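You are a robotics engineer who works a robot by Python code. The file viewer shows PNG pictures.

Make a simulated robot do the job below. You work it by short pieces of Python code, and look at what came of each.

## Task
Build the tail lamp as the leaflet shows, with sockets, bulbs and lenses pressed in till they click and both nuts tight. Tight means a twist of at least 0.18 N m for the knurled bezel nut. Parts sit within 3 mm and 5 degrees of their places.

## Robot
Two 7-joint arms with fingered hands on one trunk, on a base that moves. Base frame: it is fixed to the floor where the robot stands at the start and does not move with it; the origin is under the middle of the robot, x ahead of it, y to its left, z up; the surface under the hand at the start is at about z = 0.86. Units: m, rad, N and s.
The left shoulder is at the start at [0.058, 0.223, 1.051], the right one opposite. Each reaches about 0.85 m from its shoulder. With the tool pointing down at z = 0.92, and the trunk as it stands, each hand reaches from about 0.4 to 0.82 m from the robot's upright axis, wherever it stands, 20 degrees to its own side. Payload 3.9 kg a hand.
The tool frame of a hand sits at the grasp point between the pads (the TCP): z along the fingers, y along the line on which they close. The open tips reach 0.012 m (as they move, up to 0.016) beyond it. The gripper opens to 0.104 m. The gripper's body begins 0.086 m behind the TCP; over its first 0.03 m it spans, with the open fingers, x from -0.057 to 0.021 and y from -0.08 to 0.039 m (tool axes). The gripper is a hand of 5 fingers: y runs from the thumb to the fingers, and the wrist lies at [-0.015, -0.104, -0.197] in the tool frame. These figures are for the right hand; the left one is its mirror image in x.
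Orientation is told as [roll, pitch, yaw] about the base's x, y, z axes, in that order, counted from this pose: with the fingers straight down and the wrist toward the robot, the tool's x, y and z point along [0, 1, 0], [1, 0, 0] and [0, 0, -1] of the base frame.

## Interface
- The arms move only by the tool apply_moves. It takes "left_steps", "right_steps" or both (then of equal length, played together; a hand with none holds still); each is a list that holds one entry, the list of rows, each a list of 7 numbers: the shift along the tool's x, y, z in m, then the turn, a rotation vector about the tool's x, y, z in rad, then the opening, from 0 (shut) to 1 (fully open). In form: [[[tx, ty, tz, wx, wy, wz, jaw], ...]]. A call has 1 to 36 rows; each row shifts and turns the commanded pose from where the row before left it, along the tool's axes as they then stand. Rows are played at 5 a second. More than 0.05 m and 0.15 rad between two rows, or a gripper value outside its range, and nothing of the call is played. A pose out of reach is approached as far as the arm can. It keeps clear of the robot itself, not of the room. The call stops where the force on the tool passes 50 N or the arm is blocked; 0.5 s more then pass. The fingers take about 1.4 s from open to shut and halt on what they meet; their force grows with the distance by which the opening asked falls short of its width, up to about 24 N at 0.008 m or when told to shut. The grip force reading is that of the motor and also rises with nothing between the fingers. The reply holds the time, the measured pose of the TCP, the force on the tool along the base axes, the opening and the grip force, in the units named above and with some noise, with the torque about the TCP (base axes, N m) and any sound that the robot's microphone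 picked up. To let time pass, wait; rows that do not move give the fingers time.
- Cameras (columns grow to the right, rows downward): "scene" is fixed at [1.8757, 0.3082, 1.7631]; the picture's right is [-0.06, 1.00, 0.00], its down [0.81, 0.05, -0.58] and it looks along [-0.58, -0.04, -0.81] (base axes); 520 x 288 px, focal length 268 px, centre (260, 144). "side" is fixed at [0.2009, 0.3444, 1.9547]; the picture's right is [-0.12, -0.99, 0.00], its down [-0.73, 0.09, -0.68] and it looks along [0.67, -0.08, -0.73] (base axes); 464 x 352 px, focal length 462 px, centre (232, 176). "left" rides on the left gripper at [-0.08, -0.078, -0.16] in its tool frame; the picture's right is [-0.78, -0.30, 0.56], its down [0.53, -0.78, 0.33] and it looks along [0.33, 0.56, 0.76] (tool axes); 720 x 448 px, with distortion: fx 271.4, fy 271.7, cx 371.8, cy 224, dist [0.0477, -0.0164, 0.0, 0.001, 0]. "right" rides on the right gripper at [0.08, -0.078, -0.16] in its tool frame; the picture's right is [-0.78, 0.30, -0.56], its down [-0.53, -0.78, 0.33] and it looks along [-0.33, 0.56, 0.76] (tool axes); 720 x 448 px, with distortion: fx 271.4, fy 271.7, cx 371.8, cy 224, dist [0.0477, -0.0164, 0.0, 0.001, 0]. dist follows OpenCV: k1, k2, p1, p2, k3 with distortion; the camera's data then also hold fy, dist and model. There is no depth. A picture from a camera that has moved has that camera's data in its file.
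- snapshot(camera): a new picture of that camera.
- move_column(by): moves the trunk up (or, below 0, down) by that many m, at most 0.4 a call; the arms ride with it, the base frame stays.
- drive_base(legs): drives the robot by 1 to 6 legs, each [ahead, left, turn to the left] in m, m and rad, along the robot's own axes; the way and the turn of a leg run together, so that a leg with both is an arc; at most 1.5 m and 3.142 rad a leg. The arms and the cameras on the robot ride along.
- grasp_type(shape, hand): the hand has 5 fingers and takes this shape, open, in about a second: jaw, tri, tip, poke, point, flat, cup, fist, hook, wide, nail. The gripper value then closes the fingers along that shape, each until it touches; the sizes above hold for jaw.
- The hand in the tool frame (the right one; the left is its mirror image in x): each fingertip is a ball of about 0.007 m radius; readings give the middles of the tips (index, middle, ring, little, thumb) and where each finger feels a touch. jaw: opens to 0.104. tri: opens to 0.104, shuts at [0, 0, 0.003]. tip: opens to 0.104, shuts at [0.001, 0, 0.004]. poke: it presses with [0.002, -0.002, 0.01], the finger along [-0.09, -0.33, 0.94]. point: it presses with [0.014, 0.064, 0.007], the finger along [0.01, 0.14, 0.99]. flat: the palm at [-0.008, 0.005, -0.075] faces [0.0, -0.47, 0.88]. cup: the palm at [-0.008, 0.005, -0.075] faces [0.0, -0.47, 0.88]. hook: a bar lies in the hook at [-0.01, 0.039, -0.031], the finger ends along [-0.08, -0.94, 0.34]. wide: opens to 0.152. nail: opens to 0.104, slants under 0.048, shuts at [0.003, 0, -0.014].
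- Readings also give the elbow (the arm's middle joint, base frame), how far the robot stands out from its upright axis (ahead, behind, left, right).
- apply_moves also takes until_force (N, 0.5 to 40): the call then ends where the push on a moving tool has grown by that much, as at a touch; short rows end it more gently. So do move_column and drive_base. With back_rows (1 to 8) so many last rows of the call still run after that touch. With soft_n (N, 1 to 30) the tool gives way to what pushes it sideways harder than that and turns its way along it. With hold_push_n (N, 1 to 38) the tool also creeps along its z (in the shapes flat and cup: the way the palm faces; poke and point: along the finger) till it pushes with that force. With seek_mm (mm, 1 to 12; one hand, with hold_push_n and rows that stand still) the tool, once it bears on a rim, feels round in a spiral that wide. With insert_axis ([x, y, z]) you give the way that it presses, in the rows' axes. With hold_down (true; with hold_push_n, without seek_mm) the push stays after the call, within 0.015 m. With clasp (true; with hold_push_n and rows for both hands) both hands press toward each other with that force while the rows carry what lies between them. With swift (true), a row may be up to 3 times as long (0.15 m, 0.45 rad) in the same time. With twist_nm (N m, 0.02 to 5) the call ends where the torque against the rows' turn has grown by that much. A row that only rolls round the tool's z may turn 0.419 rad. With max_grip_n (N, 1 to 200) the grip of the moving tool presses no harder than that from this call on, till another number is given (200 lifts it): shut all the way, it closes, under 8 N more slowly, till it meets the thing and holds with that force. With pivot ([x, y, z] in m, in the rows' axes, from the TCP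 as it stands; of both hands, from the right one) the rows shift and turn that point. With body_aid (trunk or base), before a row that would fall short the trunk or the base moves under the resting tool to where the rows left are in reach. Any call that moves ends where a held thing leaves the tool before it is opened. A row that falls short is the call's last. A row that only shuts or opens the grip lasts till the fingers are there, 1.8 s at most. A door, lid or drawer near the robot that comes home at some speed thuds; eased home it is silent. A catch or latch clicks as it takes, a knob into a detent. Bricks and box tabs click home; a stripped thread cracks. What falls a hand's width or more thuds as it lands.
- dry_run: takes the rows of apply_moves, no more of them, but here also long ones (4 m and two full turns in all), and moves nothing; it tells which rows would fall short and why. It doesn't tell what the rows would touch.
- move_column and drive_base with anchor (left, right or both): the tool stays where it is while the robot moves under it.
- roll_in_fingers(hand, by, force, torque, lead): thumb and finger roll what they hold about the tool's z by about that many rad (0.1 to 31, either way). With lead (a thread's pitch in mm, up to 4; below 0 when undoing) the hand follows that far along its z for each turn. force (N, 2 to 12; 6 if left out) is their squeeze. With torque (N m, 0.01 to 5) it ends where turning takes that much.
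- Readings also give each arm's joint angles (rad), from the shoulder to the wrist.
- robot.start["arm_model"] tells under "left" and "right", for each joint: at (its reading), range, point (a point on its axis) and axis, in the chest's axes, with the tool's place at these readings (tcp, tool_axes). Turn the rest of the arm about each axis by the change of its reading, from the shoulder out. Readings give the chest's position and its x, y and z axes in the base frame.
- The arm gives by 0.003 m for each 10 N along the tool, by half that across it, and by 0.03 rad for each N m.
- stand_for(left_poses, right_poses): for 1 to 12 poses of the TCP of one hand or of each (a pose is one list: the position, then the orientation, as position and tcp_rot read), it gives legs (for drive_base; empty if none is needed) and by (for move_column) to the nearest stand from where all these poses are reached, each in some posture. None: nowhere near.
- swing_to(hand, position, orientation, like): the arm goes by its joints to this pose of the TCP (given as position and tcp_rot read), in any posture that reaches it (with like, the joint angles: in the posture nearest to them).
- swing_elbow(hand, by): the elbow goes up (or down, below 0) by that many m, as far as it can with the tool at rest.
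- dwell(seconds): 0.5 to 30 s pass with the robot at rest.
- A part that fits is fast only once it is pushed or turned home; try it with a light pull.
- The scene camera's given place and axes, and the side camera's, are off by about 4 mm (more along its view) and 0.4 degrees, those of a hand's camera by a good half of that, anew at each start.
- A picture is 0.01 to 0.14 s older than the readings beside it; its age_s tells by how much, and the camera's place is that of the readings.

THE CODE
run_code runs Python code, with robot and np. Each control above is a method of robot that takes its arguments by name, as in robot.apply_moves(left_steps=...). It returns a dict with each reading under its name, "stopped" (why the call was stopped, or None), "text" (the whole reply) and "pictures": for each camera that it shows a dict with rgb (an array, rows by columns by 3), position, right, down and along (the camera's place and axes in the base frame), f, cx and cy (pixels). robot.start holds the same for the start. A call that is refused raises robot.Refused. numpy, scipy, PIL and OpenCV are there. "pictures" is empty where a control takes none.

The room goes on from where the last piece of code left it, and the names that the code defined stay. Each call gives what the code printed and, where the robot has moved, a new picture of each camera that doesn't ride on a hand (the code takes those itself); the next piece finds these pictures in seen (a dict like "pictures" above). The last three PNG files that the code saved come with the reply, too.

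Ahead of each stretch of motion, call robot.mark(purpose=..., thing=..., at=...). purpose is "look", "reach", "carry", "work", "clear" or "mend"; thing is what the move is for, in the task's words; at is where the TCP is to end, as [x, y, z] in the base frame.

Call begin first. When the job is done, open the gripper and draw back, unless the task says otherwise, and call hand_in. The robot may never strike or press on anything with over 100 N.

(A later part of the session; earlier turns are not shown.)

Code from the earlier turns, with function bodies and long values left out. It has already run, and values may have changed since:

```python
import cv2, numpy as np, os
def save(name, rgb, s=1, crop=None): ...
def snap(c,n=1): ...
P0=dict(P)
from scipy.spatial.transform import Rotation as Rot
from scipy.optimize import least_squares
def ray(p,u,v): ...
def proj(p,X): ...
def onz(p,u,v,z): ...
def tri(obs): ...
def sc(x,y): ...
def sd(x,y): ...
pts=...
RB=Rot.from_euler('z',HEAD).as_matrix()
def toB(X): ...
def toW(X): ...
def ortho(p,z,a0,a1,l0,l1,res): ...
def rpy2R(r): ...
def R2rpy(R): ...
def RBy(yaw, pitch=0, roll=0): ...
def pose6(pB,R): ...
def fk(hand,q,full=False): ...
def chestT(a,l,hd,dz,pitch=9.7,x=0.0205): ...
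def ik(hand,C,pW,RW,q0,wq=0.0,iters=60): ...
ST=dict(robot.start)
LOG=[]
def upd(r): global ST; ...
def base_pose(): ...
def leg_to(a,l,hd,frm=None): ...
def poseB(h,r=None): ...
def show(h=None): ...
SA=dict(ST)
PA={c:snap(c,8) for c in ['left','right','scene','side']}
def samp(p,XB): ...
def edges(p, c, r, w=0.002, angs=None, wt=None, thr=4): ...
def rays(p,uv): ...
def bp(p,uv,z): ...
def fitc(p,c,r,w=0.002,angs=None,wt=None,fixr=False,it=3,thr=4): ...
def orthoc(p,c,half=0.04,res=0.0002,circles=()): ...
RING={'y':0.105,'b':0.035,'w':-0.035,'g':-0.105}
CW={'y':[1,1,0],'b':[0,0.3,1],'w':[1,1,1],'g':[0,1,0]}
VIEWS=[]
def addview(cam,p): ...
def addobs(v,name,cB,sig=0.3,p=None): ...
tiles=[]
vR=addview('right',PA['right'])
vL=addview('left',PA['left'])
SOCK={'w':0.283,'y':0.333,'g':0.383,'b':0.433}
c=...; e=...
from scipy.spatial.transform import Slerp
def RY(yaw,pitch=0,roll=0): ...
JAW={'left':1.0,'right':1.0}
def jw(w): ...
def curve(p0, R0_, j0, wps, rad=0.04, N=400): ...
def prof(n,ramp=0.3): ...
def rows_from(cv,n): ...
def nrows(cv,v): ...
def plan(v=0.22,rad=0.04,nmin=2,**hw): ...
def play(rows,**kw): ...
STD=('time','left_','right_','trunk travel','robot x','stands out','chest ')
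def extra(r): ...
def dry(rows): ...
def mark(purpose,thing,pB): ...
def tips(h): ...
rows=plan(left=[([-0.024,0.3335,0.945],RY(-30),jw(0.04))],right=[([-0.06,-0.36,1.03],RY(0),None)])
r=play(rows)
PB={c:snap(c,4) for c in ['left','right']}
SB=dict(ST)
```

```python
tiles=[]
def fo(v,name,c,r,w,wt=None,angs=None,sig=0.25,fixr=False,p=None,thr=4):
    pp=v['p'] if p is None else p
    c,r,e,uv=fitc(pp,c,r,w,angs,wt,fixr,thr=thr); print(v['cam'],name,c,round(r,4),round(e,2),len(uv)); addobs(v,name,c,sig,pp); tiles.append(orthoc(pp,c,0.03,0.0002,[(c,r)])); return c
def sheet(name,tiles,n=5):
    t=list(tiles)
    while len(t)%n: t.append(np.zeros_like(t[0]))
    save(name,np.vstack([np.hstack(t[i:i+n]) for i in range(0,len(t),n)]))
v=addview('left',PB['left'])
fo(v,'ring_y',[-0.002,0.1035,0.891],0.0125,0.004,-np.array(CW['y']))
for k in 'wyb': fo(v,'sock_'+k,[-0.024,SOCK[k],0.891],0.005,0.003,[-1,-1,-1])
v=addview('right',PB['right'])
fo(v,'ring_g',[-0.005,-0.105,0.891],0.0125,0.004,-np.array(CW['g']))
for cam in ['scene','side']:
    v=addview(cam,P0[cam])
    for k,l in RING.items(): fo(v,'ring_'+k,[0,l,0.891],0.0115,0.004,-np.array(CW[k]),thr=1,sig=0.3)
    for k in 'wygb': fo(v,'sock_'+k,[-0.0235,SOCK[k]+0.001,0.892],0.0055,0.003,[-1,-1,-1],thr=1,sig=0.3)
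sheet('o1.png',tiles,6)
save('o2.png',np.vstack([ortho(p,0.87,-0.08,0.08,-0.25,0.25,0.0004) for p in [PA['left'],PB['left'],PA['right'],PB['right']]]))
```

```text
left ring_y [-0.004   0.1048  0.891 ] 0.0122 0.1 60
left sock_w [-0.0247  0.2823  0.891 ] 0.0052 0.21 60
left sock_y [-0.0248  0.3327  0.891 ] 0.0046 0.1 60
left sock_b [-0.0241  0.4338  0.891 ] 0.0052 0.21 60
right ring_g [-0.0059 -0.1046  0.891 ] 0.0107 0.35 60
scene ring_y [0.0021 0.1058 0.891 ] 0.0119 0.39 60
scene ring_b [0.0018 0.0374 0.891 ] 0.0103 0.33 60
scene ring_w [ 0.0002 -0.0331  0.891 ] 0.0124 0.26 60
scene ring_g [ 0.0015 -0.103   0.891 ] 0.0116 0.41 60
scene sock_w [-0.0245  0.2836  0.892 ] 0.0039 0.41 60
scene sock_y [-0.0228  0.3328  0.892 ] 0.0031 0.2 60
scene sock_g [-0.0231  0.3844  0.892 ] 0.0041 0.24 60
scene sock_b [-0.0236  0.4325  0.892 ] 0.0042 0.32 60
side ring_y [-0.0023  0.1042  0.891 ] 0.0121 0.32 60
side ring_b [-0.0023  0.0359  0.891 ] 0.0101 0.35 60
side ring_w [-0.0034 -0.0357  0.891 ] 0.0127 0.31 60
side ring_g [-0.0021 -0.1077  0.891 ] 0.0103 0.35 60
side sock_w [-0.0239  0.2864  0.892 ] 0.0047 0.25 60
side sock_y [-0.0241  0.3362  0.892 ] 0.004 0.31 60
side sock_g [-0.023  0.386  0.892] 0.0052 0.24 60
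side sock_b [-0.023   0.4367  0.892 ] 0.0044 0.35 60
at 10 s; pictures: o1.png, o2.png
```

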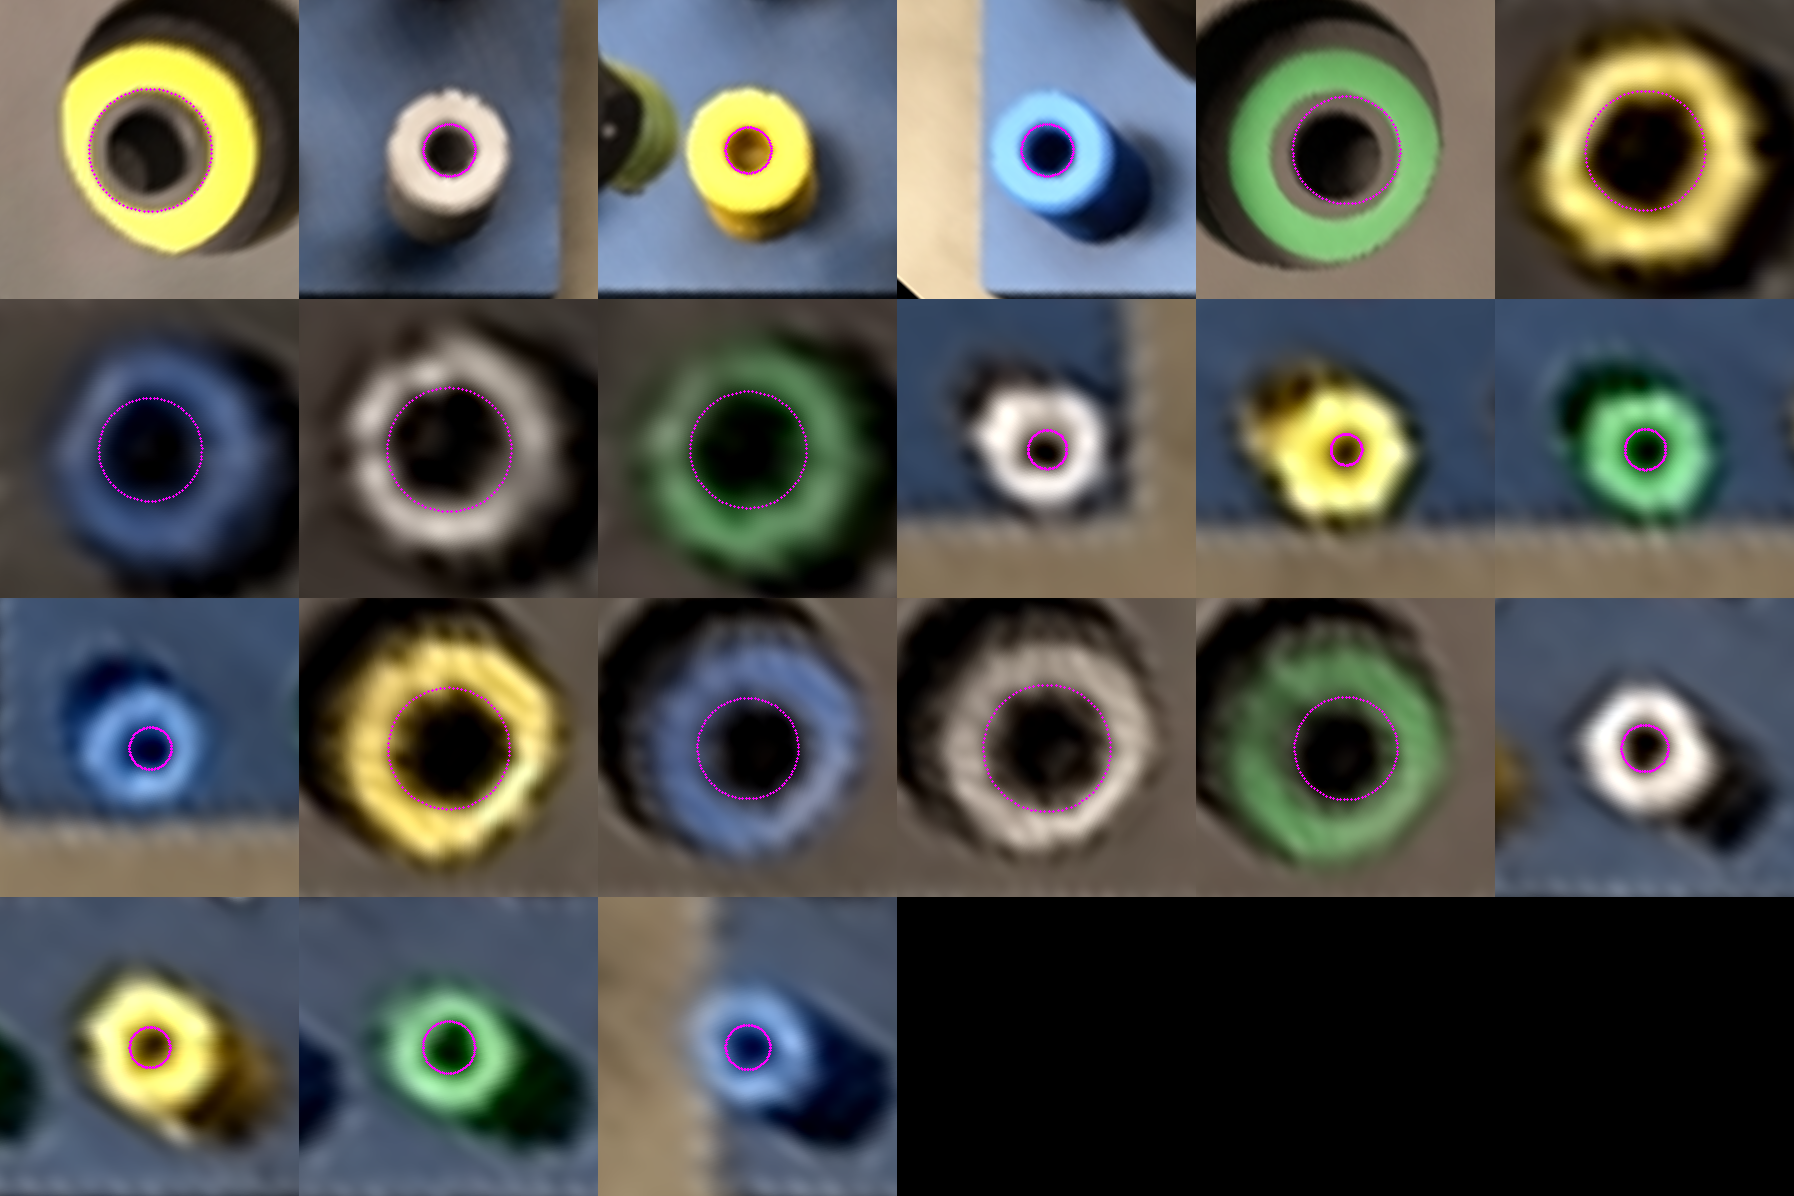

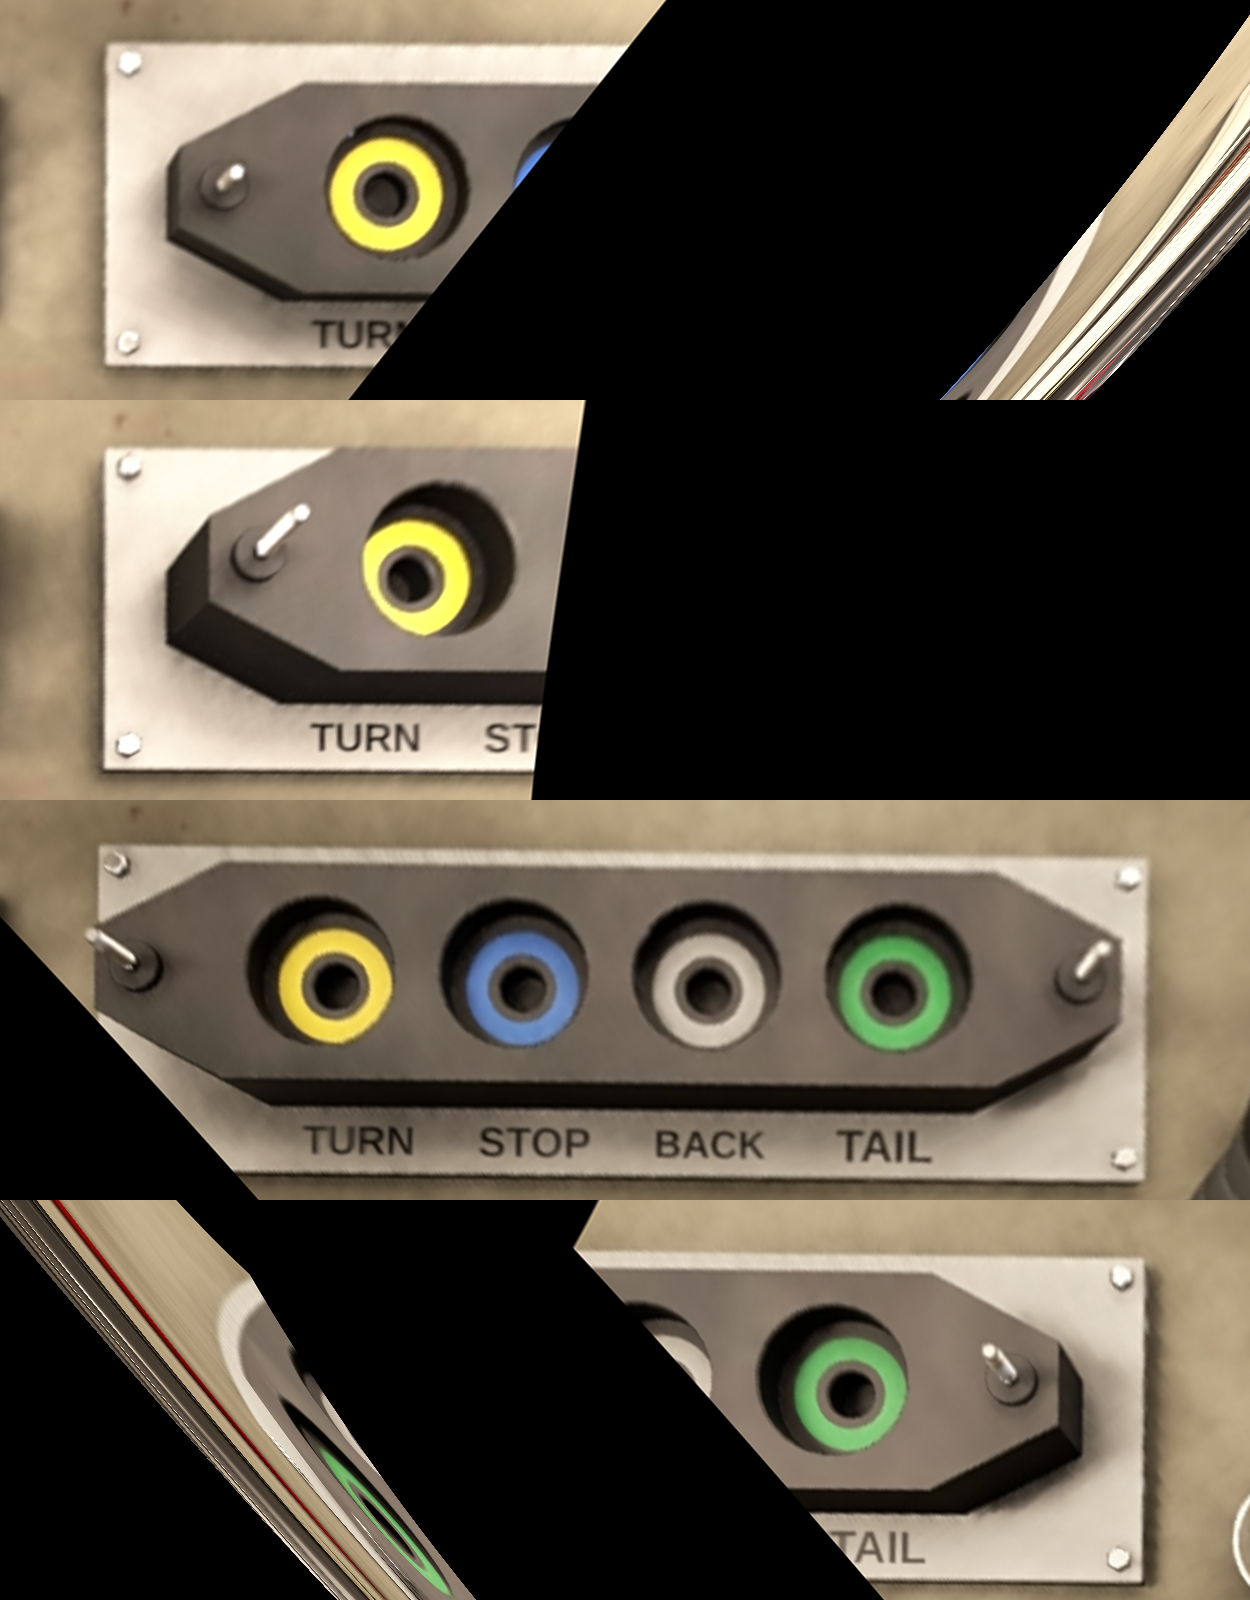

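```python
CW={'y':[1,1,-2],'b':[-1,0,1],'w':[1,1,1],'g':[-1,2,-1]}
tiles=[]
vLA,vRA,vLB,vRB=VIEWS[1],VIEWS[0],VIEWS[2],VIEWS[3]
fo(vRB,'ring_g',[-0.006,-0.103,0.891],0.0127,0.003,-np.array(CW['g']),sig=0.2)
for v in VIEWS[4:6]:
    for k in 'ybg': fo(v,'ring_'+k,[0,RING[k],0.891],0.0125,0.004,-np.array(CW[k]),thr=0.5,sig=0.35)
def o2B(x,y,i): return [0.08-(y-400*i)*0.0004,0.25-x*0.0004,0.87]
for v,i,d in [(vLA,0,dict(bolt_bl=(129.5,63),bolt_fl=(127.5,341),pc_bl=(106,43),pc_fl=(107,365))),
              (vLB,1,dict(bolt_bl=(128.5,466),bolt_fl=(128.5,744),pc_bl=(105,447),pc_fl=(105,769))),
              (vRA,2,dict(bolt_bl=(116,861),bolt_br=(1129,877),bolt_fr=(1125,1156),pc_bl=(99,845),pc_br=(1148,859),pc_fr=(1143,1181))),
              (vRB,3,dict(bolt_br=(1121,1275.5),bolt_fr=(1118.5,1557.5),pc_br=(1143,1258),pc_fr=(1143,1582)))]:
    for k,(x,y) in d.items(): addobs(v,k,o2B(x,y,i),0.5)
for v,j,f in [(VIEWS[4],0,None),(VIEWS[5],1,None)]:
    for k,kk in dict(pc_fl='plate_fl',pc_fr='plate_fr',pc_br='plate_br',pc_bl='plate_bl').items(): v['obs'][k]=(*pts[kk][j],0.6)
CAL={c:np.zeros(6) for c in ['left','right','scene','side']}
def corr(p,cam,e=None,dv=None):
    e=CAL[cam] if e is None else e
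    M=np.array([p['right'],p['down'],p['along']]).T
    U,_,Vt=np.linalg.svd(M); M=U@Vt
    pos=np.array(p['position'])+M@e[:3]; M=M@Rot.from_rotvec(e[3:]).as_matrix()
    if dv is not None:
        pos=pos+dv[:3]; M=Rot.from_rotvec(dv[3:]).as_matrix()@M
    q=dict(p); q.update(position=pos,right=M[:,0],down=M[:,1],along=M[:,2]); return q
LM={}
TOOLOBS=[]  # (cam, p, R_world, p_world, point in tool frame, u, v, sigma)
def BA(verbose=True):
    names=sorted({k for v in VIEWS for k in v['obs']})
    cams=list(CAL); hv=[i for i,v in enumerate(VIEWS) if v['cam'] in('left','right')]
    for k in names:
        if k not in LM:
            v=[v for v in VIEWS if k in v['obs']][0]; LM[k]=bp(v['p'],v['obs'][k][:2],0.88)[0]
    x0=np.r_[np.concatenate([CAL[c] for c in cams]),np.concatenate([VIEWS[i].get('dv',np.zeros(6)) for i in hv]),np.concatenate([LM[k] for k in names])]
    def unpack(x):
        return {c:x[6*i:6*i+6] for i,c in enumerate(cams)},{j:x[24+6*i:30+6*i] for i,j in enumerate(hv)},{k:x[24+6*len(hv)+3*i:27+6*len(hv)+3*i] for i,k in enumerate(names)}
    def f(x):
        C,D,L=unpack(x); r=[]
        for c in cams: r.append(C[c]/(np.array([.002]*3+[.004]*3) if c in('left','right') else np.array([.004,.004,.008]+[.007]*3)))
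        for j in hv: r.append(D[j]/np.array([.0006]*3+[.0015]*3))
        for j,v in enumerate(VIEWS):
            ks=list(v['obs']); o=np.array([v['obs'][k] for k in ks])
            r.append(((proj(corr(v['p'],v['cam'],C[v['cam']],D.get(j)),toW(np.array([L[k] for k in ks])))-o[:,:2])/o[:,2:3]).ravel())
        for cam,p,Xw,u,vv,sg in TOOLOBS: r.append((proj(corr(p,cam,C[cam]),Xw)[0]-[u,vv])/sg)
        for pre in ['ring_','sock_','bolt_','pc_','boss_']:
            z=np.array([L[k][2] for k in names if k.startswith(pre)])
            if len(z): r.append((z-z.mean())/0.0002)
        g=np.array([L['ring_'+k] for k in 'ybwg']); r.append(((g[:-2]-2*g[1:-1]+g[2:])/0.0001).ravel())
        r.append(np.array([L[k][2]-0.885 for k in names])/0.05)
        return np.concatenate(r)
    s=least_squares(f,x0,x_scale=0.001,loss='soft_l1',f_scale=2.0,max_nfev=30)
    C,D,L=unpack(s.x); CAL.update(C); LM.update(L)
    for j in hv: VIEWS[j]['dv']=D[j]
    sd=np.sqrt(np.diag(np.linalg.inv(s.jac.T@s.jac))); Cs,Ds,Ls=unpack(sd)
    if verbose:
        print('rms',np.sqrt(np.mean(s.fun**2)))
        for c in cams: print(c,(CAL[c]*1000).round(1),(Cs[c]*1000).round(1))
        for j in hv: print(j,VIEWS[j]['cam'],(D[j]*1000).round(1))
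        for k in names: print(k,LM[k],(Ls[k]*1000).round(1))
BA()
def toolW(h,X,r=None):
    r=ST if r is None else r
    return np.array(r[h+'_position'])+np.atleast_2d(X)@rpy2R(r[h+'_tcp_rot']).T
def tipov(h,p,r,s=6,crop=(330,180,450,350),cal=True):
    q=corr(p,h) if cal else p
    x0,y0,x1,y1=crop; img=cv2.resize(p['rgb'][y0:y1,x0:x1],None,fx=s,fy=s,interpolation=cv2.INTER_CUBIC).copy()
    for t in toolW(h,r[h+'_fingertips'],r):
        d=t-q['position']; d/=np.linalg.norm(d); e1=np.cross(d,[0,0,1]); e1/=np.linalg.norm(e1); e2=np.cross(d,e1)
        th=np.linspace(0,2*np.pi,40)[:,None]
        for u,v in proj(q,t+0.007*(np.cos(th)*e1+np.sin(th)*e2)): cv2.circle(img,(int((u-x0)*s),int((v-y0)*s)),1,(255,0,255),-1)
    return img
save('o1.png',np.hstack([tipov('left',PB['left'],SB,5,(330,180,450,390)),tipov('left',PA['left'],SA,5,(300,180,440,390)),tipov('right',PB['right'],SB,5,(300,180,440,390))]))
```

```text
right ring_g [-0.0069 -0.1023  0.891 ] 0.0129 0.06 60
scene ring_y [0.0013 0.1067 0.891 ] 0.0103 0.23 60
scene ring_b [0.0008 0.0356 0.891 ] 0.0083 0.2 60
scene ring_g [ 0.0007 -0.1035  0.891 ] 0.0083 0.18 60
side ring_y [-0.0025  0.105   0.891 ] 0.0096 0.17 60
side ring_b [-0.0024  0.0341  0.891 ] 0.0112 0.32 60
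side ring_g [-0.0033 -0.1057  0.891 ] 0.0114 0.27 60
rms 0.3919359814153452
left [-0.7  1.3 -1.2  1.   0.5  3. ] [1.5 1.5 1.6 2.9 3.2 2.8]
right [ 0.1 -1.1  1.7 -1.4  2.5 -4.8] [1.5 1.6 1.7 3.2 2.9 2.6]
scene [-0.3 -1.4  1.5  1.4  3.5  2.9] [3.5 3.5 4.3 3.3 3.3 3.9]
side [-1.   0.7  0.4 -0.5 -0.4  4.2] [3.6 3.7 4.7 2.7 2.6 3.3]
0 right [0.1 0.3 0.1 0.6 0.2 0.8]
1 left [-0.1  0.2 -0.3  0.5  0.1  0.2]
2 left [ 0.  -0.1  0.3 -0.4  0.1 -0.6]
3 right [-0.1 -0.5 -0.2 -0.8  0.5 -0.6]
bolt_bl [0.0525 0.1994 0.8717] [1.6 1.5 1.9]
bolt_br [ 0.0494 -0.2013  0.8718] [1.9 1.8 2. ]
bolt_fl [-0.0588  0.2003  0.8718] [1.4 1.4 2. ]
bolt_fr [-0.0619 -0.2003  0.8717] [1.7 1.7 2. ]
pc_bl [0.0612 0.2083 0.8693] [1.6 1.5 1.9]
pc_br [ 0.058  -0.2096  0.8693] [1.9 1.8 2. ]
pc_fl [-0.0681  0.2085  0.8693] [1.4 1.4 2. ]
pc_fr [-0.0709 -0.2093  0.8692] [1.7 1.7 2. ]
ring_b [-0.0049  0.0344  0.8902] [1.5 1.4 1.8]
ring_g [-0.006  -0.1051  0.8903] [1.6 1.5 1.8]
ring_w [-0.0054 -0.0354  0.8902] [1.5 1.5 1.8]
ring_y [-0.0044  0.1042  0.8902] [1.5 1.4 1.8]
sock_b [-0.0257  0.4334  0.8949] [1.5 1.7 2. ]
sock_g [-0.026   0.3836  0.8949] [1.5 1.6 2. ]
sock_w [-0.0268  0.2838  0.8949] [1.4 1.4 2. ]
sock_y [-0.0266  0.3336  0.8949] [1.5 1.4 2. ]
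at 10 s; pictures: o1.png
```

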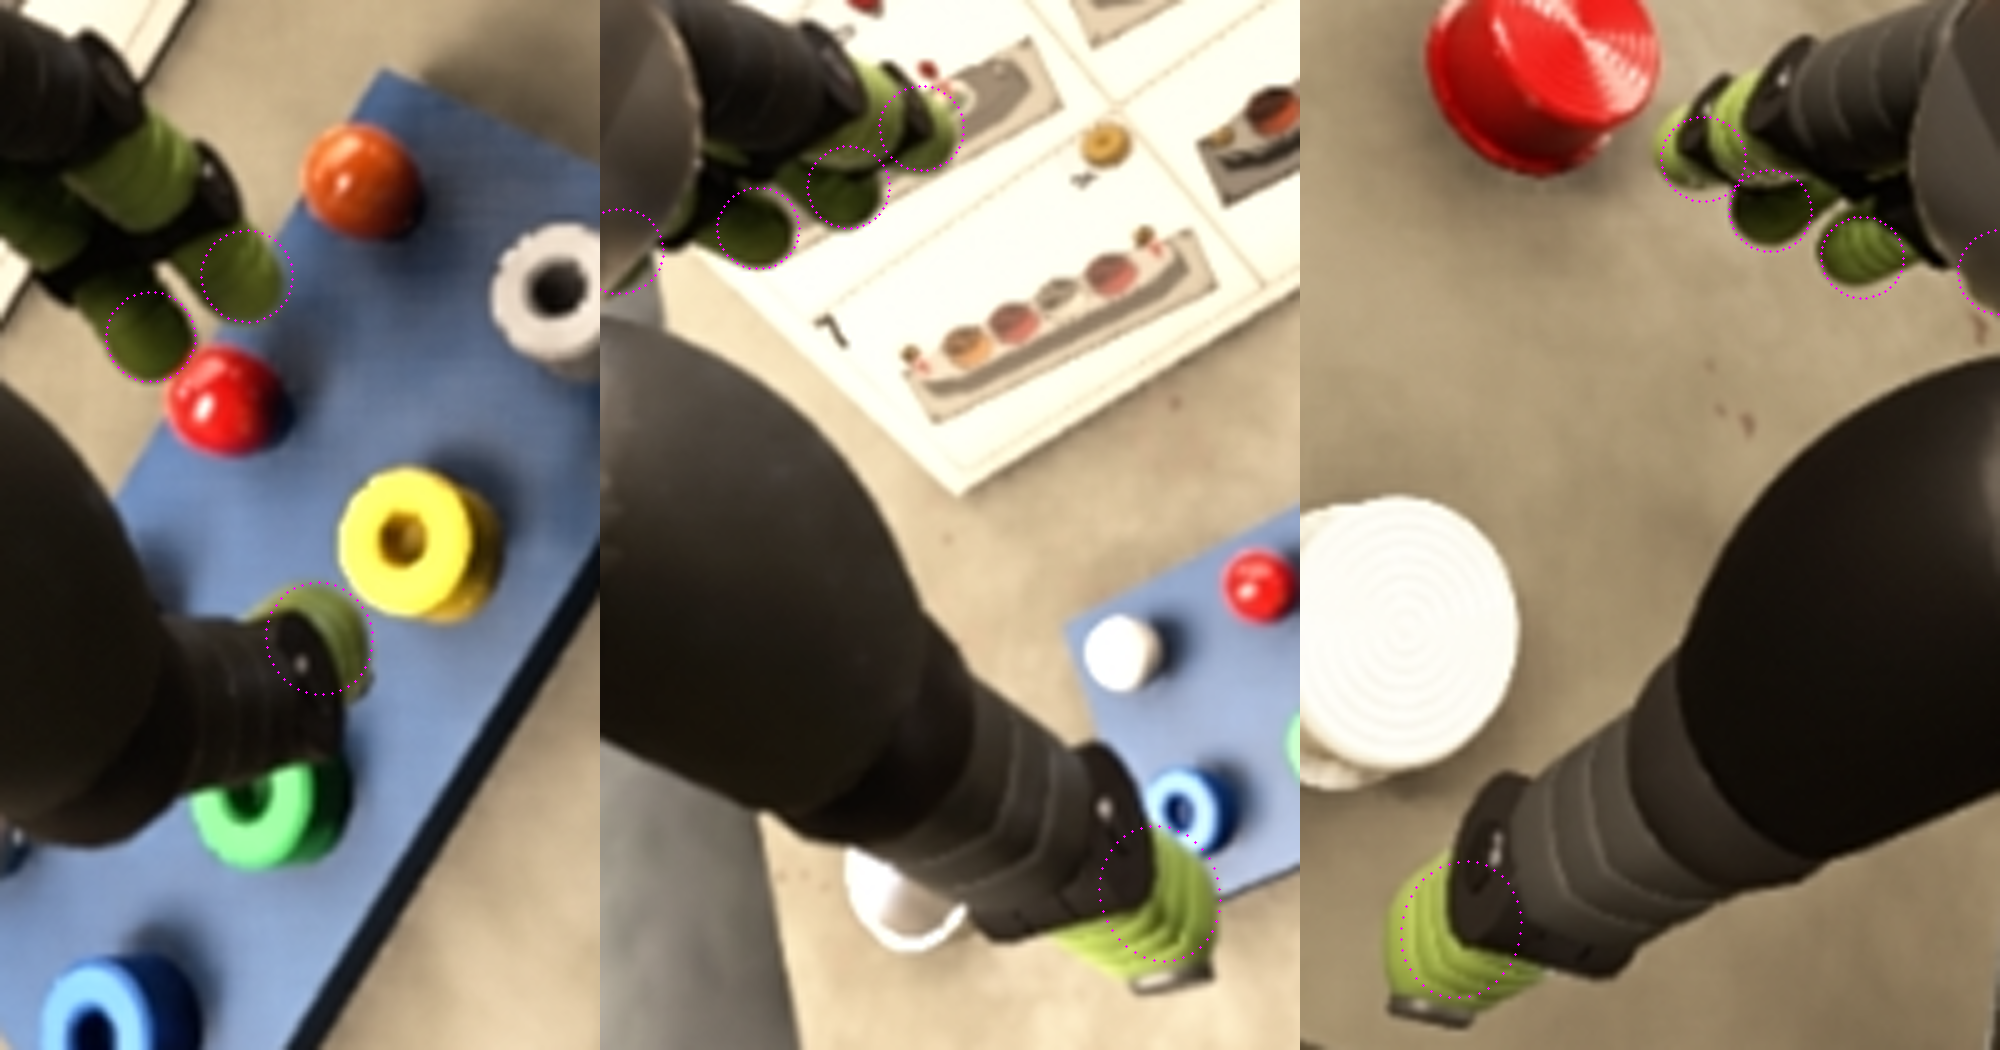

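```python
def addtip(h,p,r,i,du,dv_,sg=1.0):
    X=toolW(h,r[h+'_fingertips'][i],r); u,v=proj(corr(p,h),X)[0]; TOOLOBS.append((h,p,X,u+du,v+dv_,sg))
for i,d in {0:(-1.0,0.2),1:(-0.4,0.2),4:(-0.6,0)}.items(): addtip('left',PB['left'],SB,i,*d)
for i,d in {0:(-1.4,-2.0),1:(-0.4,-0.8),2:(-0.8,-1.6),4:(-2.2,-0.8)}.items(): addtip('right',PB['right'],SB,i,*d,sg=1.3)
BA()
def look(h,n=3): 
    p=snap(h,n); return corr(p,h),p
q=corr(PB['left'],'left'); c,r_,e,uv=fitc(q,LM['sock_y'],0.0046,0.002,wt=[-1,-1,-1]); print(c,r_,e)
tgt=c+[0,0,-0.0008]
r=play(plan(v=0.12,left=[(tgt+[0,0,0.02],RY(-30),jw(0.034)),(tgt,None,None)])); show('left'); tips('left')
q,p=look('left'); c,r_,e,uv=fitc(q,LM['sock_y'],0.0046,0.002,wt=[-1,-1,-1]); print(c,r_,e,'offset',c-poseB('left')[0])
save('left.png',tipov('left',p,ST,8,(320,190,450,350)))
```

```text
rms 0.39304401802556466
left [-0.3  1.2 -1.3  1.   1.2  3. ] [0.7 0.8 1.3 2.8 3.  2.4]
right [ 1.  -0.2  2.3 -1.8  2.1 -5. ] [0.7 0.8 1.2 3.1 2.7 2.1]
scene [-0.4 -1.4  0.9  1.5  3.2  3.2] [3.5 3.5 3.9 3.2 3.2 3.7]
side [-0.7  1.1 -1.7 -0.9 -0.2  4.3] [3.6 3.7 4.1 2.6 2.5 2.8]
0 right [ 0.2  0.4  0.2  0.7 -0.   1. ]
1 left [-0.1  0.2 -0.2  0.5  0.1  0.2]
2 left [-0.  -0.1  0.2 -0.4  0.2 -0.7]
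3 right [-0.1 -0.5 -0.2 -0.9  0.5 -0.6]
bolt_bl [0.0526 0.1987 0.871 ] [1.1 0.9 1.5]
bolt_br [ 0.0494 -0.2026  0.871 ] [1.3 1.  1.5]
bolt_fl [-0.059   0.1995  0.871 ] [0.9 0.8 1.5]
bolt_fr [-0.062  -0.2016  0.871 ] [1.  0.9 1.5]
pc_bl [0.0612 0.2076 0.8685] [1.2 0.9 1.5]
pc_br [ 0.058  -0.2109  0.8685] [1.3 1.  1.5]
pc_fl [-0.0683  0.2078  0.8685] [0.9 0.8 1.5]
pc_fr [-0.071  -0.2106  0.8685] [1.  0.9 1.5]
ring_b [-0.005   0.0334  0.8896] [0.9 0.7 1.4]
ring_g [-0.006  -0.1063  0.8896] [1.  0.8 1.4]
ring_w [-0.0055 -0.0364  0.8896] [0.9 0.7 1.4]
ring_y [-0.0044  0.1033  0.8896] [1.  0.8 1.4]
sock_b [-0.0257  0.4331  0.8942] [1.1 1.2 1.6]
sock_g [-0.0261  0.3832  0.8941] [1.1 1.  1.6]
sock_w [-0.0269  0.2832  0.8942] [1.  0.7 1.6]
sock_y [-0.0267  0.3331  0.8941] [1.  0.8 1.6]
[-0.0271  0.3333  0.8941] 0.004493749079798872 0.09907886932882448
   > left_touch: [-, [0.0149, 0.0406, -0.0032], -, -, -]
   > left joints allow a turn about the tool's z of: [2.967, -2.793]
left p [-0.0265  0.3359  0.8938] rpy [  0.1   0.1 -29.9] F [-0.2 -0.7  0.5] M [ 0.01 -0.03  0.01] w 0.0339 gf 0.1 q [1.3, 1.068, -0.894, 1.946, 1.323, -1.286, 0.244] elb [-0.327  0.583  0.992]
t 10.8 base [-0.534   0.0785] 1.05 chest z 1.0582 stopped None
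left [[-0.0093, 0.0245, 0.0038], [0.0082, 0.0241, 0.004], [0.0249, -0.0068, -0.0552], [0.0367, -0.0082, -0.0622], [0.0005, -0.0241, 0.0018]]
[-0.0243  0.3333  0.8941] 0.005181073867737308 0.1950957463530763 offset [ 0.0022 -0.0025  0.0003]
at 11 s; pictures: scene, side, left.png
```

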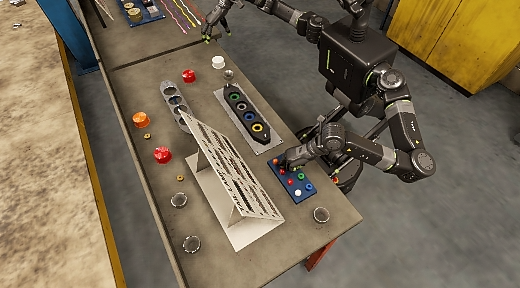

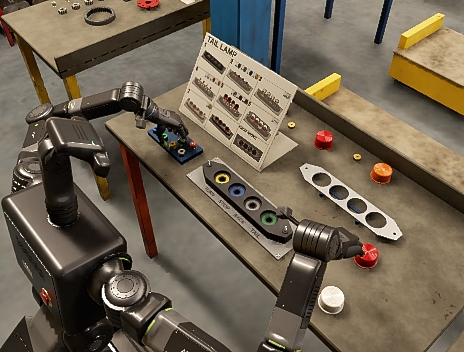

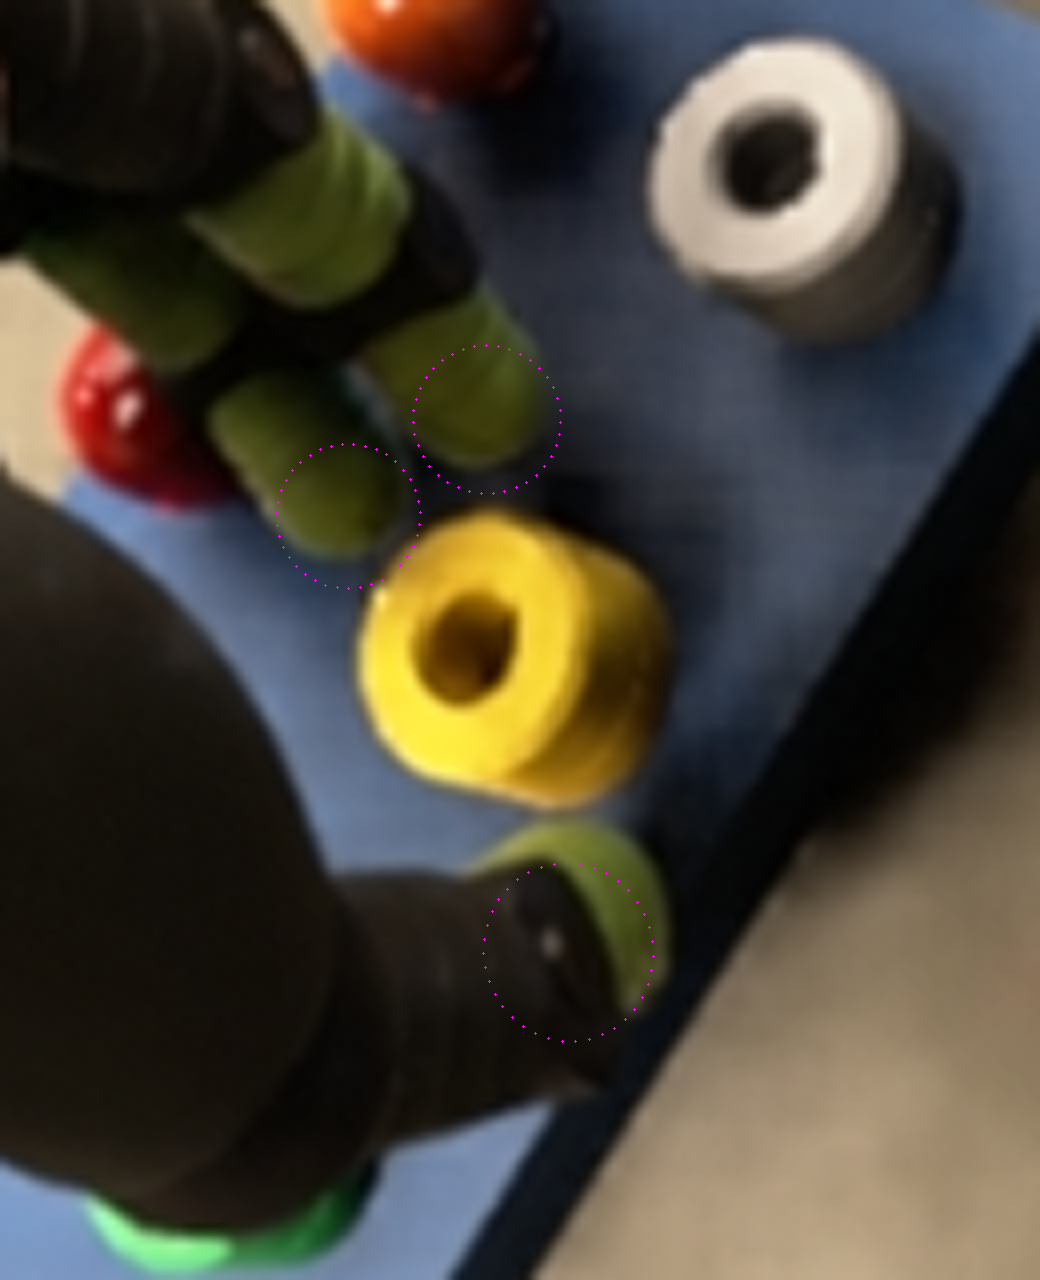

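```python
def camM(p):
    M=np.array([p['right'],p['down'],p['along']]).T; U,_,Vt=np.linalg.svd(M); return U@Vt
pairs={'left':[(P0['left'],robot.start),(PA['left'],SA),(PB['left'],SB),(p,ST)],'right':[(P0['right'],robot.start),(PA['right'],SA),(PB['right'],SB),(snap('right'),ST)]}
RCT={}; OFF={'left':np.array([-0.08,-0.078,-0.16]),'right':np.array([0.08,-0.078,-0.16])}
for h in pairs:
    Rs=[]
    for pp,rr in pairs[h]:
        Rt=rpy2R(rr[h+'_tcp_rot']); Rs.append(Rt.T@camM(pp)); print(h,(np.array(pp['position'])-rr[h+'_position'])@Rt)
    m=Rot.from_matrix(np.array(Rs)).mean(); RCT[h]=m.as_matrix(); print(RCT[h].T, (m.inv()*Rot.from_matrix(np.array(Rs))).as_rotvec())
def campose(h,pp):
    Rt=camM(pp)@RCT[h].T; return toB(np.array(pp['position'])-Rt@OFF[h]), RB.T@Rt
for h in pairs:
    for pp,rr in pairs[h]:
        a,R=campose(h,pp); b,R2=poseB(h,rr); print(h,a,np.degrees(R2rpy(R)).round(2),b,np.degrees(R2rpy(R2)).round(2))
print(tgt)
```

```text
left [-0.078  -0.0769 -0.1605]
left [-0.0789 -0.0795 -0.1594]
left [-0.0796 -0.0785 -0.1595]
left [-0.0806 -0.0759 -0.161 ]
[[-0.7754 -0.2962  0.5577]
 [ 0.5356 -0.7763  0.3324]
 [ 0.3345  0.5564  0.7606]] [[ 0.0007 -0.0004 -0.0005]
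 [ 0.0003 -0.0007  0.0005]
 [-0.0007  0.0004 -0.0001]
 [-0.0003  0.0007  0.0001]]
right [ 0.0805 -0.0793 -0.1593]
right [ 0.0793 -0.08   -0.16  ]
right [ 0.0814 -0.079  -0.1628]
right [ 0.0815 -0.0789 -0.1629]
[[-0.7768  0.2955 -0.5561]
 [-0.5339 -0.7774  0.3327]
 [-0.334   0.5553  0.7616]] [[ 0.0009  0.0013  0.    ]
 [ 0.0012  0.0016  0.0003]
 [-0.0006 -0.0012 -0.0004]
 [-0.0014 -0.0017  0.0001]]
left [-0.3514 -0.4293  1.1335] [-0.01  0.06 56.06] [-0.3504 -0.4314  1.1329] [-0.    0.11 56.06]
left [-0.0133  0.3347  1.1338] [0.04 0.15 1.15] [-0.012   0.3336  1.1343] [-0.    0.17  1.17]
left [-0.0253  0.3309  0.9453] [  0.05   0.1  -29.87] [-0.0249  0.3303  0.9459] [  0.06   0.06 -29.89]
left [-0.025   0.3343  0.8947] [  0.03   0.09 -29.89] [-0.0265  0.3359  0.8938] [  0.06   0.06 -29.89]
right [-0.008  -0.7525  1.0494] [-0.04  0.03 56.06] [-0.0071 -0.7518  1.0499] [-0.    0.11 56.06]
right [-0.0802 -0.1326  1.0512] [ 0.07 -0.05  1.11] [-0.0785 -0.1317  1.051 ] [0.11 0.06 1.11]
right [-0.0638 -0.3567  1.0326] [-0.14 -0.04  0.15] [-0.0626 -0.3582  1.0299] [-0.17 -0.11  0.14]
right [-0.0635 -0.357   1.0324] [-0.12 -0.    0.12] [-0.0623 -0.3585  1.0297] [-0.17 -0.11  0.14]
[-0.0271  0.3333  0.8933]
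at 11 s; pictures: none, as the robot has not moved
```

```python
PC={'left':snap('left',4)}; SC=dict(ST)
a,R=campose('left',PC['left']); print(a)
TOOLOBS.clear()
def toolWc(h,pp,X):
    a,R=campose(h,pp); return toW(a+np.atleast_2d(X)@R.T)
def tipov(h,p,r,s=6,crop=(330,180,450,350),extra_pts=()):
    q=corr(p,h)
    x0,y0,x1,y1=crop; img=cv2.resize(p['rgb'][y0:y1,x0:x1],None,fx=s,fy=s,interpolation=cv2.INTER_CUBIC).copy()
    for t in toolWc(h,p,r[h+'_fingertips']):
        d=t-q['position']; d/=np.linalg.norm(d); e1=np.cross(d,[0,0,1]); e1/=np.linalg.norm(e1); e2=np.cross(d,e1)
        th=np.linspace(0,2*np.pi,40)[:,None]
        for u,v in proj(q,t+0.007*(np.cos(th)*e1+np.sin(th)*e2)): cv2.circle(img,(int((u-x0)*s),int((v-y0)*s)),1,(255,0,255),-1)
    return img
tiles=[]
v=addview('left',PC['left']); q=corr(PC['left'],'left')
for k in 'wyb': 
    fo(v,'sock_'+k,LM['sock_'+k],0.005,0.004,[-1,-1,-1],p=q)
fo(v,'ring_y',LM['ring_y'],0.0125,0.004,-np.array(CW['y']),p=q,angs=np.arange(-150,30,5),fixr=True)
sheet('o1.png',tiles,4)
save('o2.png',ortho(q,0.871,-0.08,0.08,0.05,0.25,0.0002))
save('left.png',PC['left']['rgb'],2)
```

```text
[-0.025   0.3343  0.8947]
left sock_w [-0.0247  0.2823  0.8942] 0.005 0.22 60
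left sock_y [-0.0243  0.3333  0.8941] 0.0052 0.19 60
left sock_b [-0.0238  0.4325  0.8942] 0.0046 0.11 60
left ring_y [0.0251 0.1053 0.8896] 0.0125 0.11 3
at 11 s; pictures: o1.png, o2.png, left.png
```

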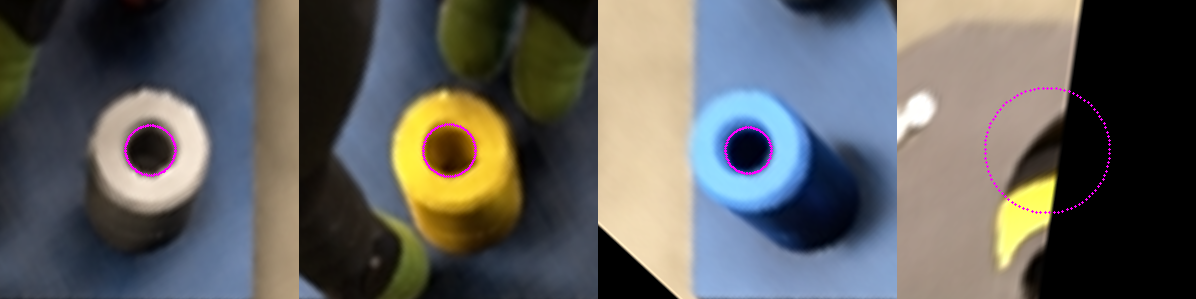

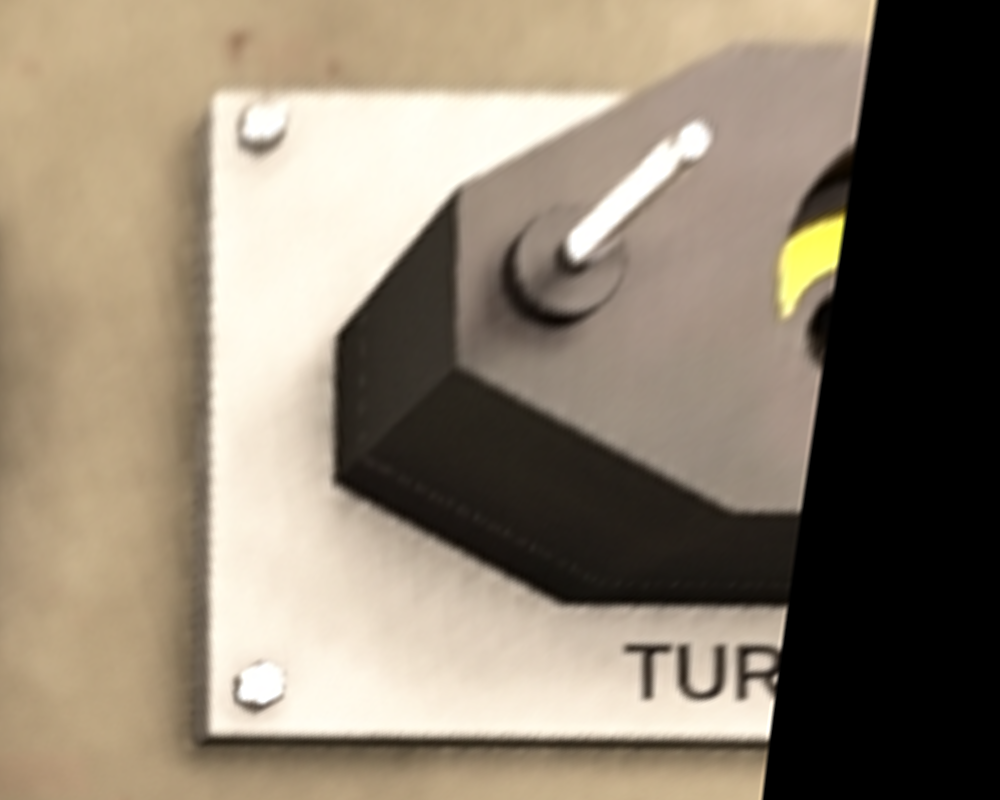

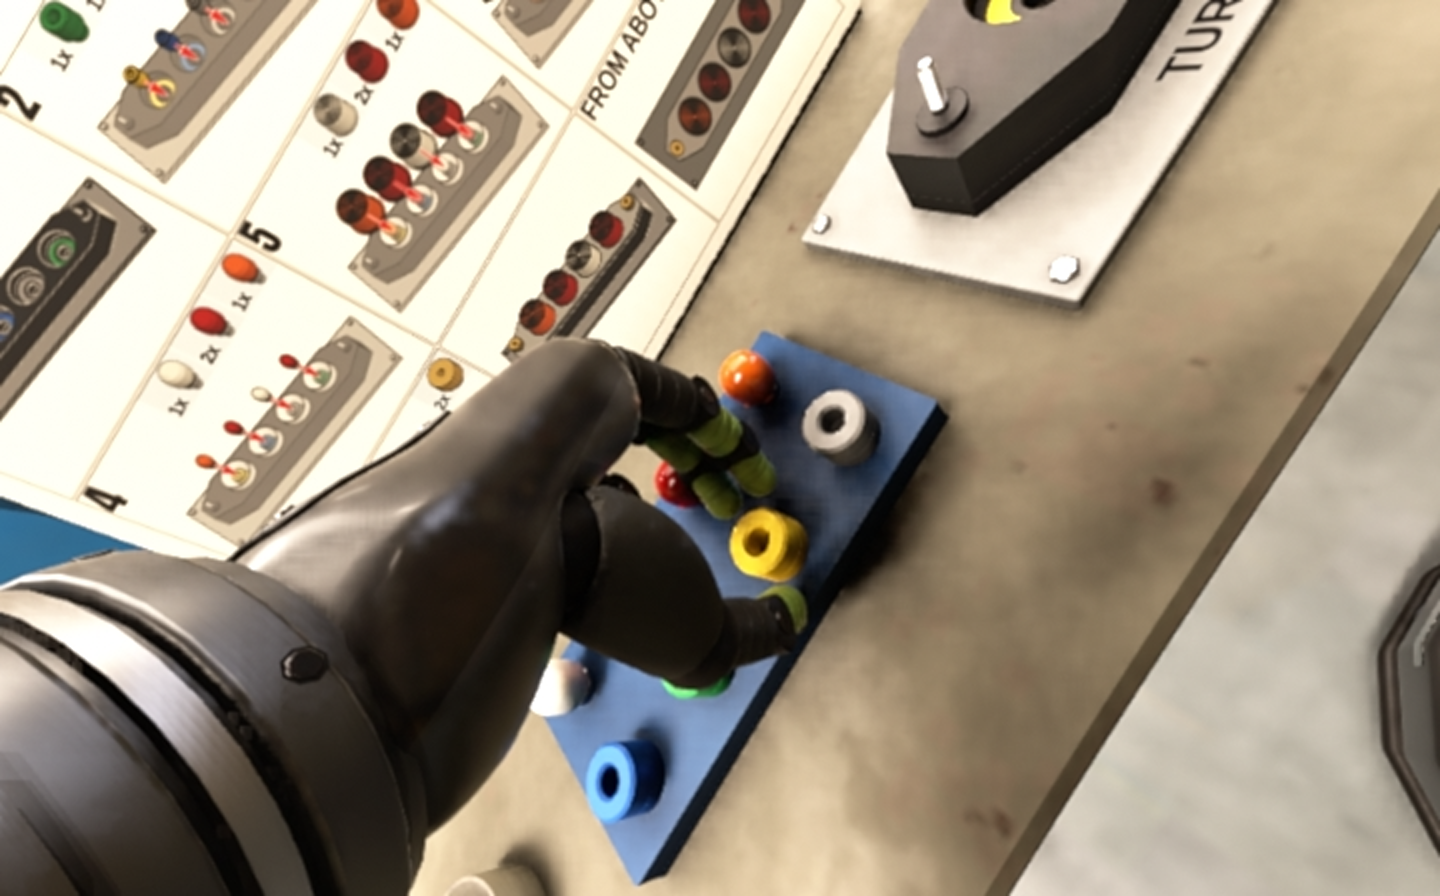

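```python
def fkB(h,r):
    t,Rt=fk(h,r[h+'_joint angles']); cR=np.array(r['chest axes']).T
    return toB(np.array(r['chest position'])+cR@t), RB.T@cR@Rt
for r_ in [robot.start]+LOG:
    for h in ['left','right']:
        a,R=poseB(h,r_); b,R2=fkB(h,r_); print(r_['time'],h,a,np.degrees(R2rpy(R)).round(2),'fk-read',((b-a)*1000).round(1),np.degrees(Rot.from_matrix(R2@R.T).as_rotvec()).round(2), r_['robot x, y, heading'],r_['chest position'])
print(robot.dry_run(left_steps=[[[0,0,0,0,0,0,JAW['left']]]],right_steps=[[[0,0,0,0,0,0,1]]]))
print(toolW('left',ST['left_fingertips']),toolW('right',ST['right_fingertips']))
v=VIEWS[-1]; del v['obs']['ring_y']
for k,(x,y) in dict(bolt_bl=(262.5,124),bolt_fl=(259.5,684),pc_bl=(213,92),pc_fl=(210,735)).items(): addobs(v,k,[0.08-y*0.0002,0.25-x*0.0002,0.871],0.5,q)
save('o1.png',np.hstack([tipov('left',PB['left'],SB,5,(330,180,450,390)),tipov('left',PC['left'],SC,5,(330,180,450,390)),tipov('left',PA['left'],SA,5,(320,180,440,390))]))
save('o2.png',np.hstack([tipov('right',PA['right'],SA,5,(300,180,440,390)),tipov('right',PB['right'],SB,5,(300,180,440,390))]))
```

```text
0.0 left [-0.3504 -0.4314  1.1329] [-0.    0.11 56.06] fk-read [-3.8 -0.   1.9] [ 0.24 -0.15 -0.03] [-0.0008, 0.0009, -0.002] [0.0205, 0.0008, 1.0566]
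0.0 right [-0.0071 -0.7518  1.0499] [-0.    0.11 56.06] fk-read [-2.4 -1.9  1.1] [0.07 0.01 0.02] [-0.0008, 0.0009, -0.002] [0.0205, 0.0008, 1.0566]
5.9 left [-0.012   0.3336  1.1343] [-0.    0.17  1.17] fk-read [-3.6  1.6  1.3] [-0.03 -0.3   0.04] [0.8489, 0.6819, -0.96] [0.8581, 0.6672, 1.057]
5.9 right [-0.0785 -0.1317  1.051 ] [0.11 0.06 1.11] fk-read [-3.  -1.5  1.2] [-0.09 -0.14  0.01] [0.8489, 0.6819, -0.96] [0.8581, 0.6672, 1.057]
6.8 left [-0.0125  0.3369  1.1331] [-0.06  0.17  1.17] fk-read [-3.3 -0.9  0.1] [ 0.1  -0.2   0.01] [0.8489, 0.6819, -0.96] [0.8585, 0.6679, 1.0556]
6.8 right [-0.0776 -0.1318  1.0497] [0.06 0.17 1.11] fk-read [-4.  -0.1  0.4] [-0.02 -0.06  0.04] [0.8489, 0.6819, -0.96] [0.8585, 0.6679, 1.0556]
9.6 left [-0.0249  0.3303  0.9459] [  0.06   0.06 -29.89] fk-read [-0.6  1.7  1.6] [ 0.04 -0.27 -0.01] [0.8489, 0.6819, -0.96] [0.8588, 0.668, 1.0582]
9.6 right [-0.0626 -0.3582  1.0299] [-0.17 -0.11  0.14] fk-read [-0.5  1.4  1.9] [ 0.07 -0.09  0.02] [0.8489, 0.6819, -0.96] [0.8588, 0.668, 1.0582]
10.8 left [-0.0265  0.3359  0.8938] [  0.06   0.06 -29.89] fk-read [-0.6 -0.3  0.2] [ 0.04 -0.05 -0.11] [0.8489, 0.6819, -0.96] [0.8588, 0.668, 1.0582]
10.8 right [-0.0623 -0.3585  1.0297] [-0.17 -0.11  0.14] fk-read [-0.7  1.   2.2] [ 0.06 -0.08  0.02] [0.8489, 0.6819, -0.96] [0.8588, 0.668, 1.0582]
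{'stopped': None, 'text': 'every row is in reach\nleft fingertips at the last pose, as now bent (base frame): [[1.338, 0.38, 0.889], [1.356, 0.381, 0.889], [1.37, 0.413, 0.948], [1.382, 0.415, 0.955], [1.344, 0.43, 0.89]]\nright fingertips at the last pose, as now bent (base frame): [[0.786, 0.001, 1.029], [0.772, -0.01, 1.028], [0.758, -0.019, 1.032], [0.745, -0.026, 1.051], [0.716, 0.094, 1.03]]', 'every row is in reach': '', 'left fingertips at the last pose, as now bent (base frame)': [[1.338, 0.38, 0.889], [1.356, 0.381, 0.889], [1.37, 0.413, 0.948], [1.382, 0.415, 0.955], [1.344, 0.43, 0.89]], 'right fingertips at the last pose, as now bent (base frame)': [[0.786, 0.001, 1.029], [0.772, -0.01, 1.028], [0.758, -0.019, 1.032], [0.745, -0.026, 1.051], [0.716, 0.094, 1.03]], 'pictures': {}}
[[1.3383 0.3795 0.89  ]
 [1.3557 0.3811 0.8898]
 [1.3701 0.4131 0.949 ]
 [1.3818 0.4153 0.956 ]
 [1.3446 0.4287 0.892 ]] [[ 0.7865  0.001   1.0267]
 [ 0.7736 -0.0082  1.0256]
 [ 0.759  -0.0173  1.0307]
 [ 0.7466 -0.0252  1.0491]
 [ 0.7165  0.0956  1.0275]]
at 11 s; pictures: scene, side, o1.png, o2.png
```

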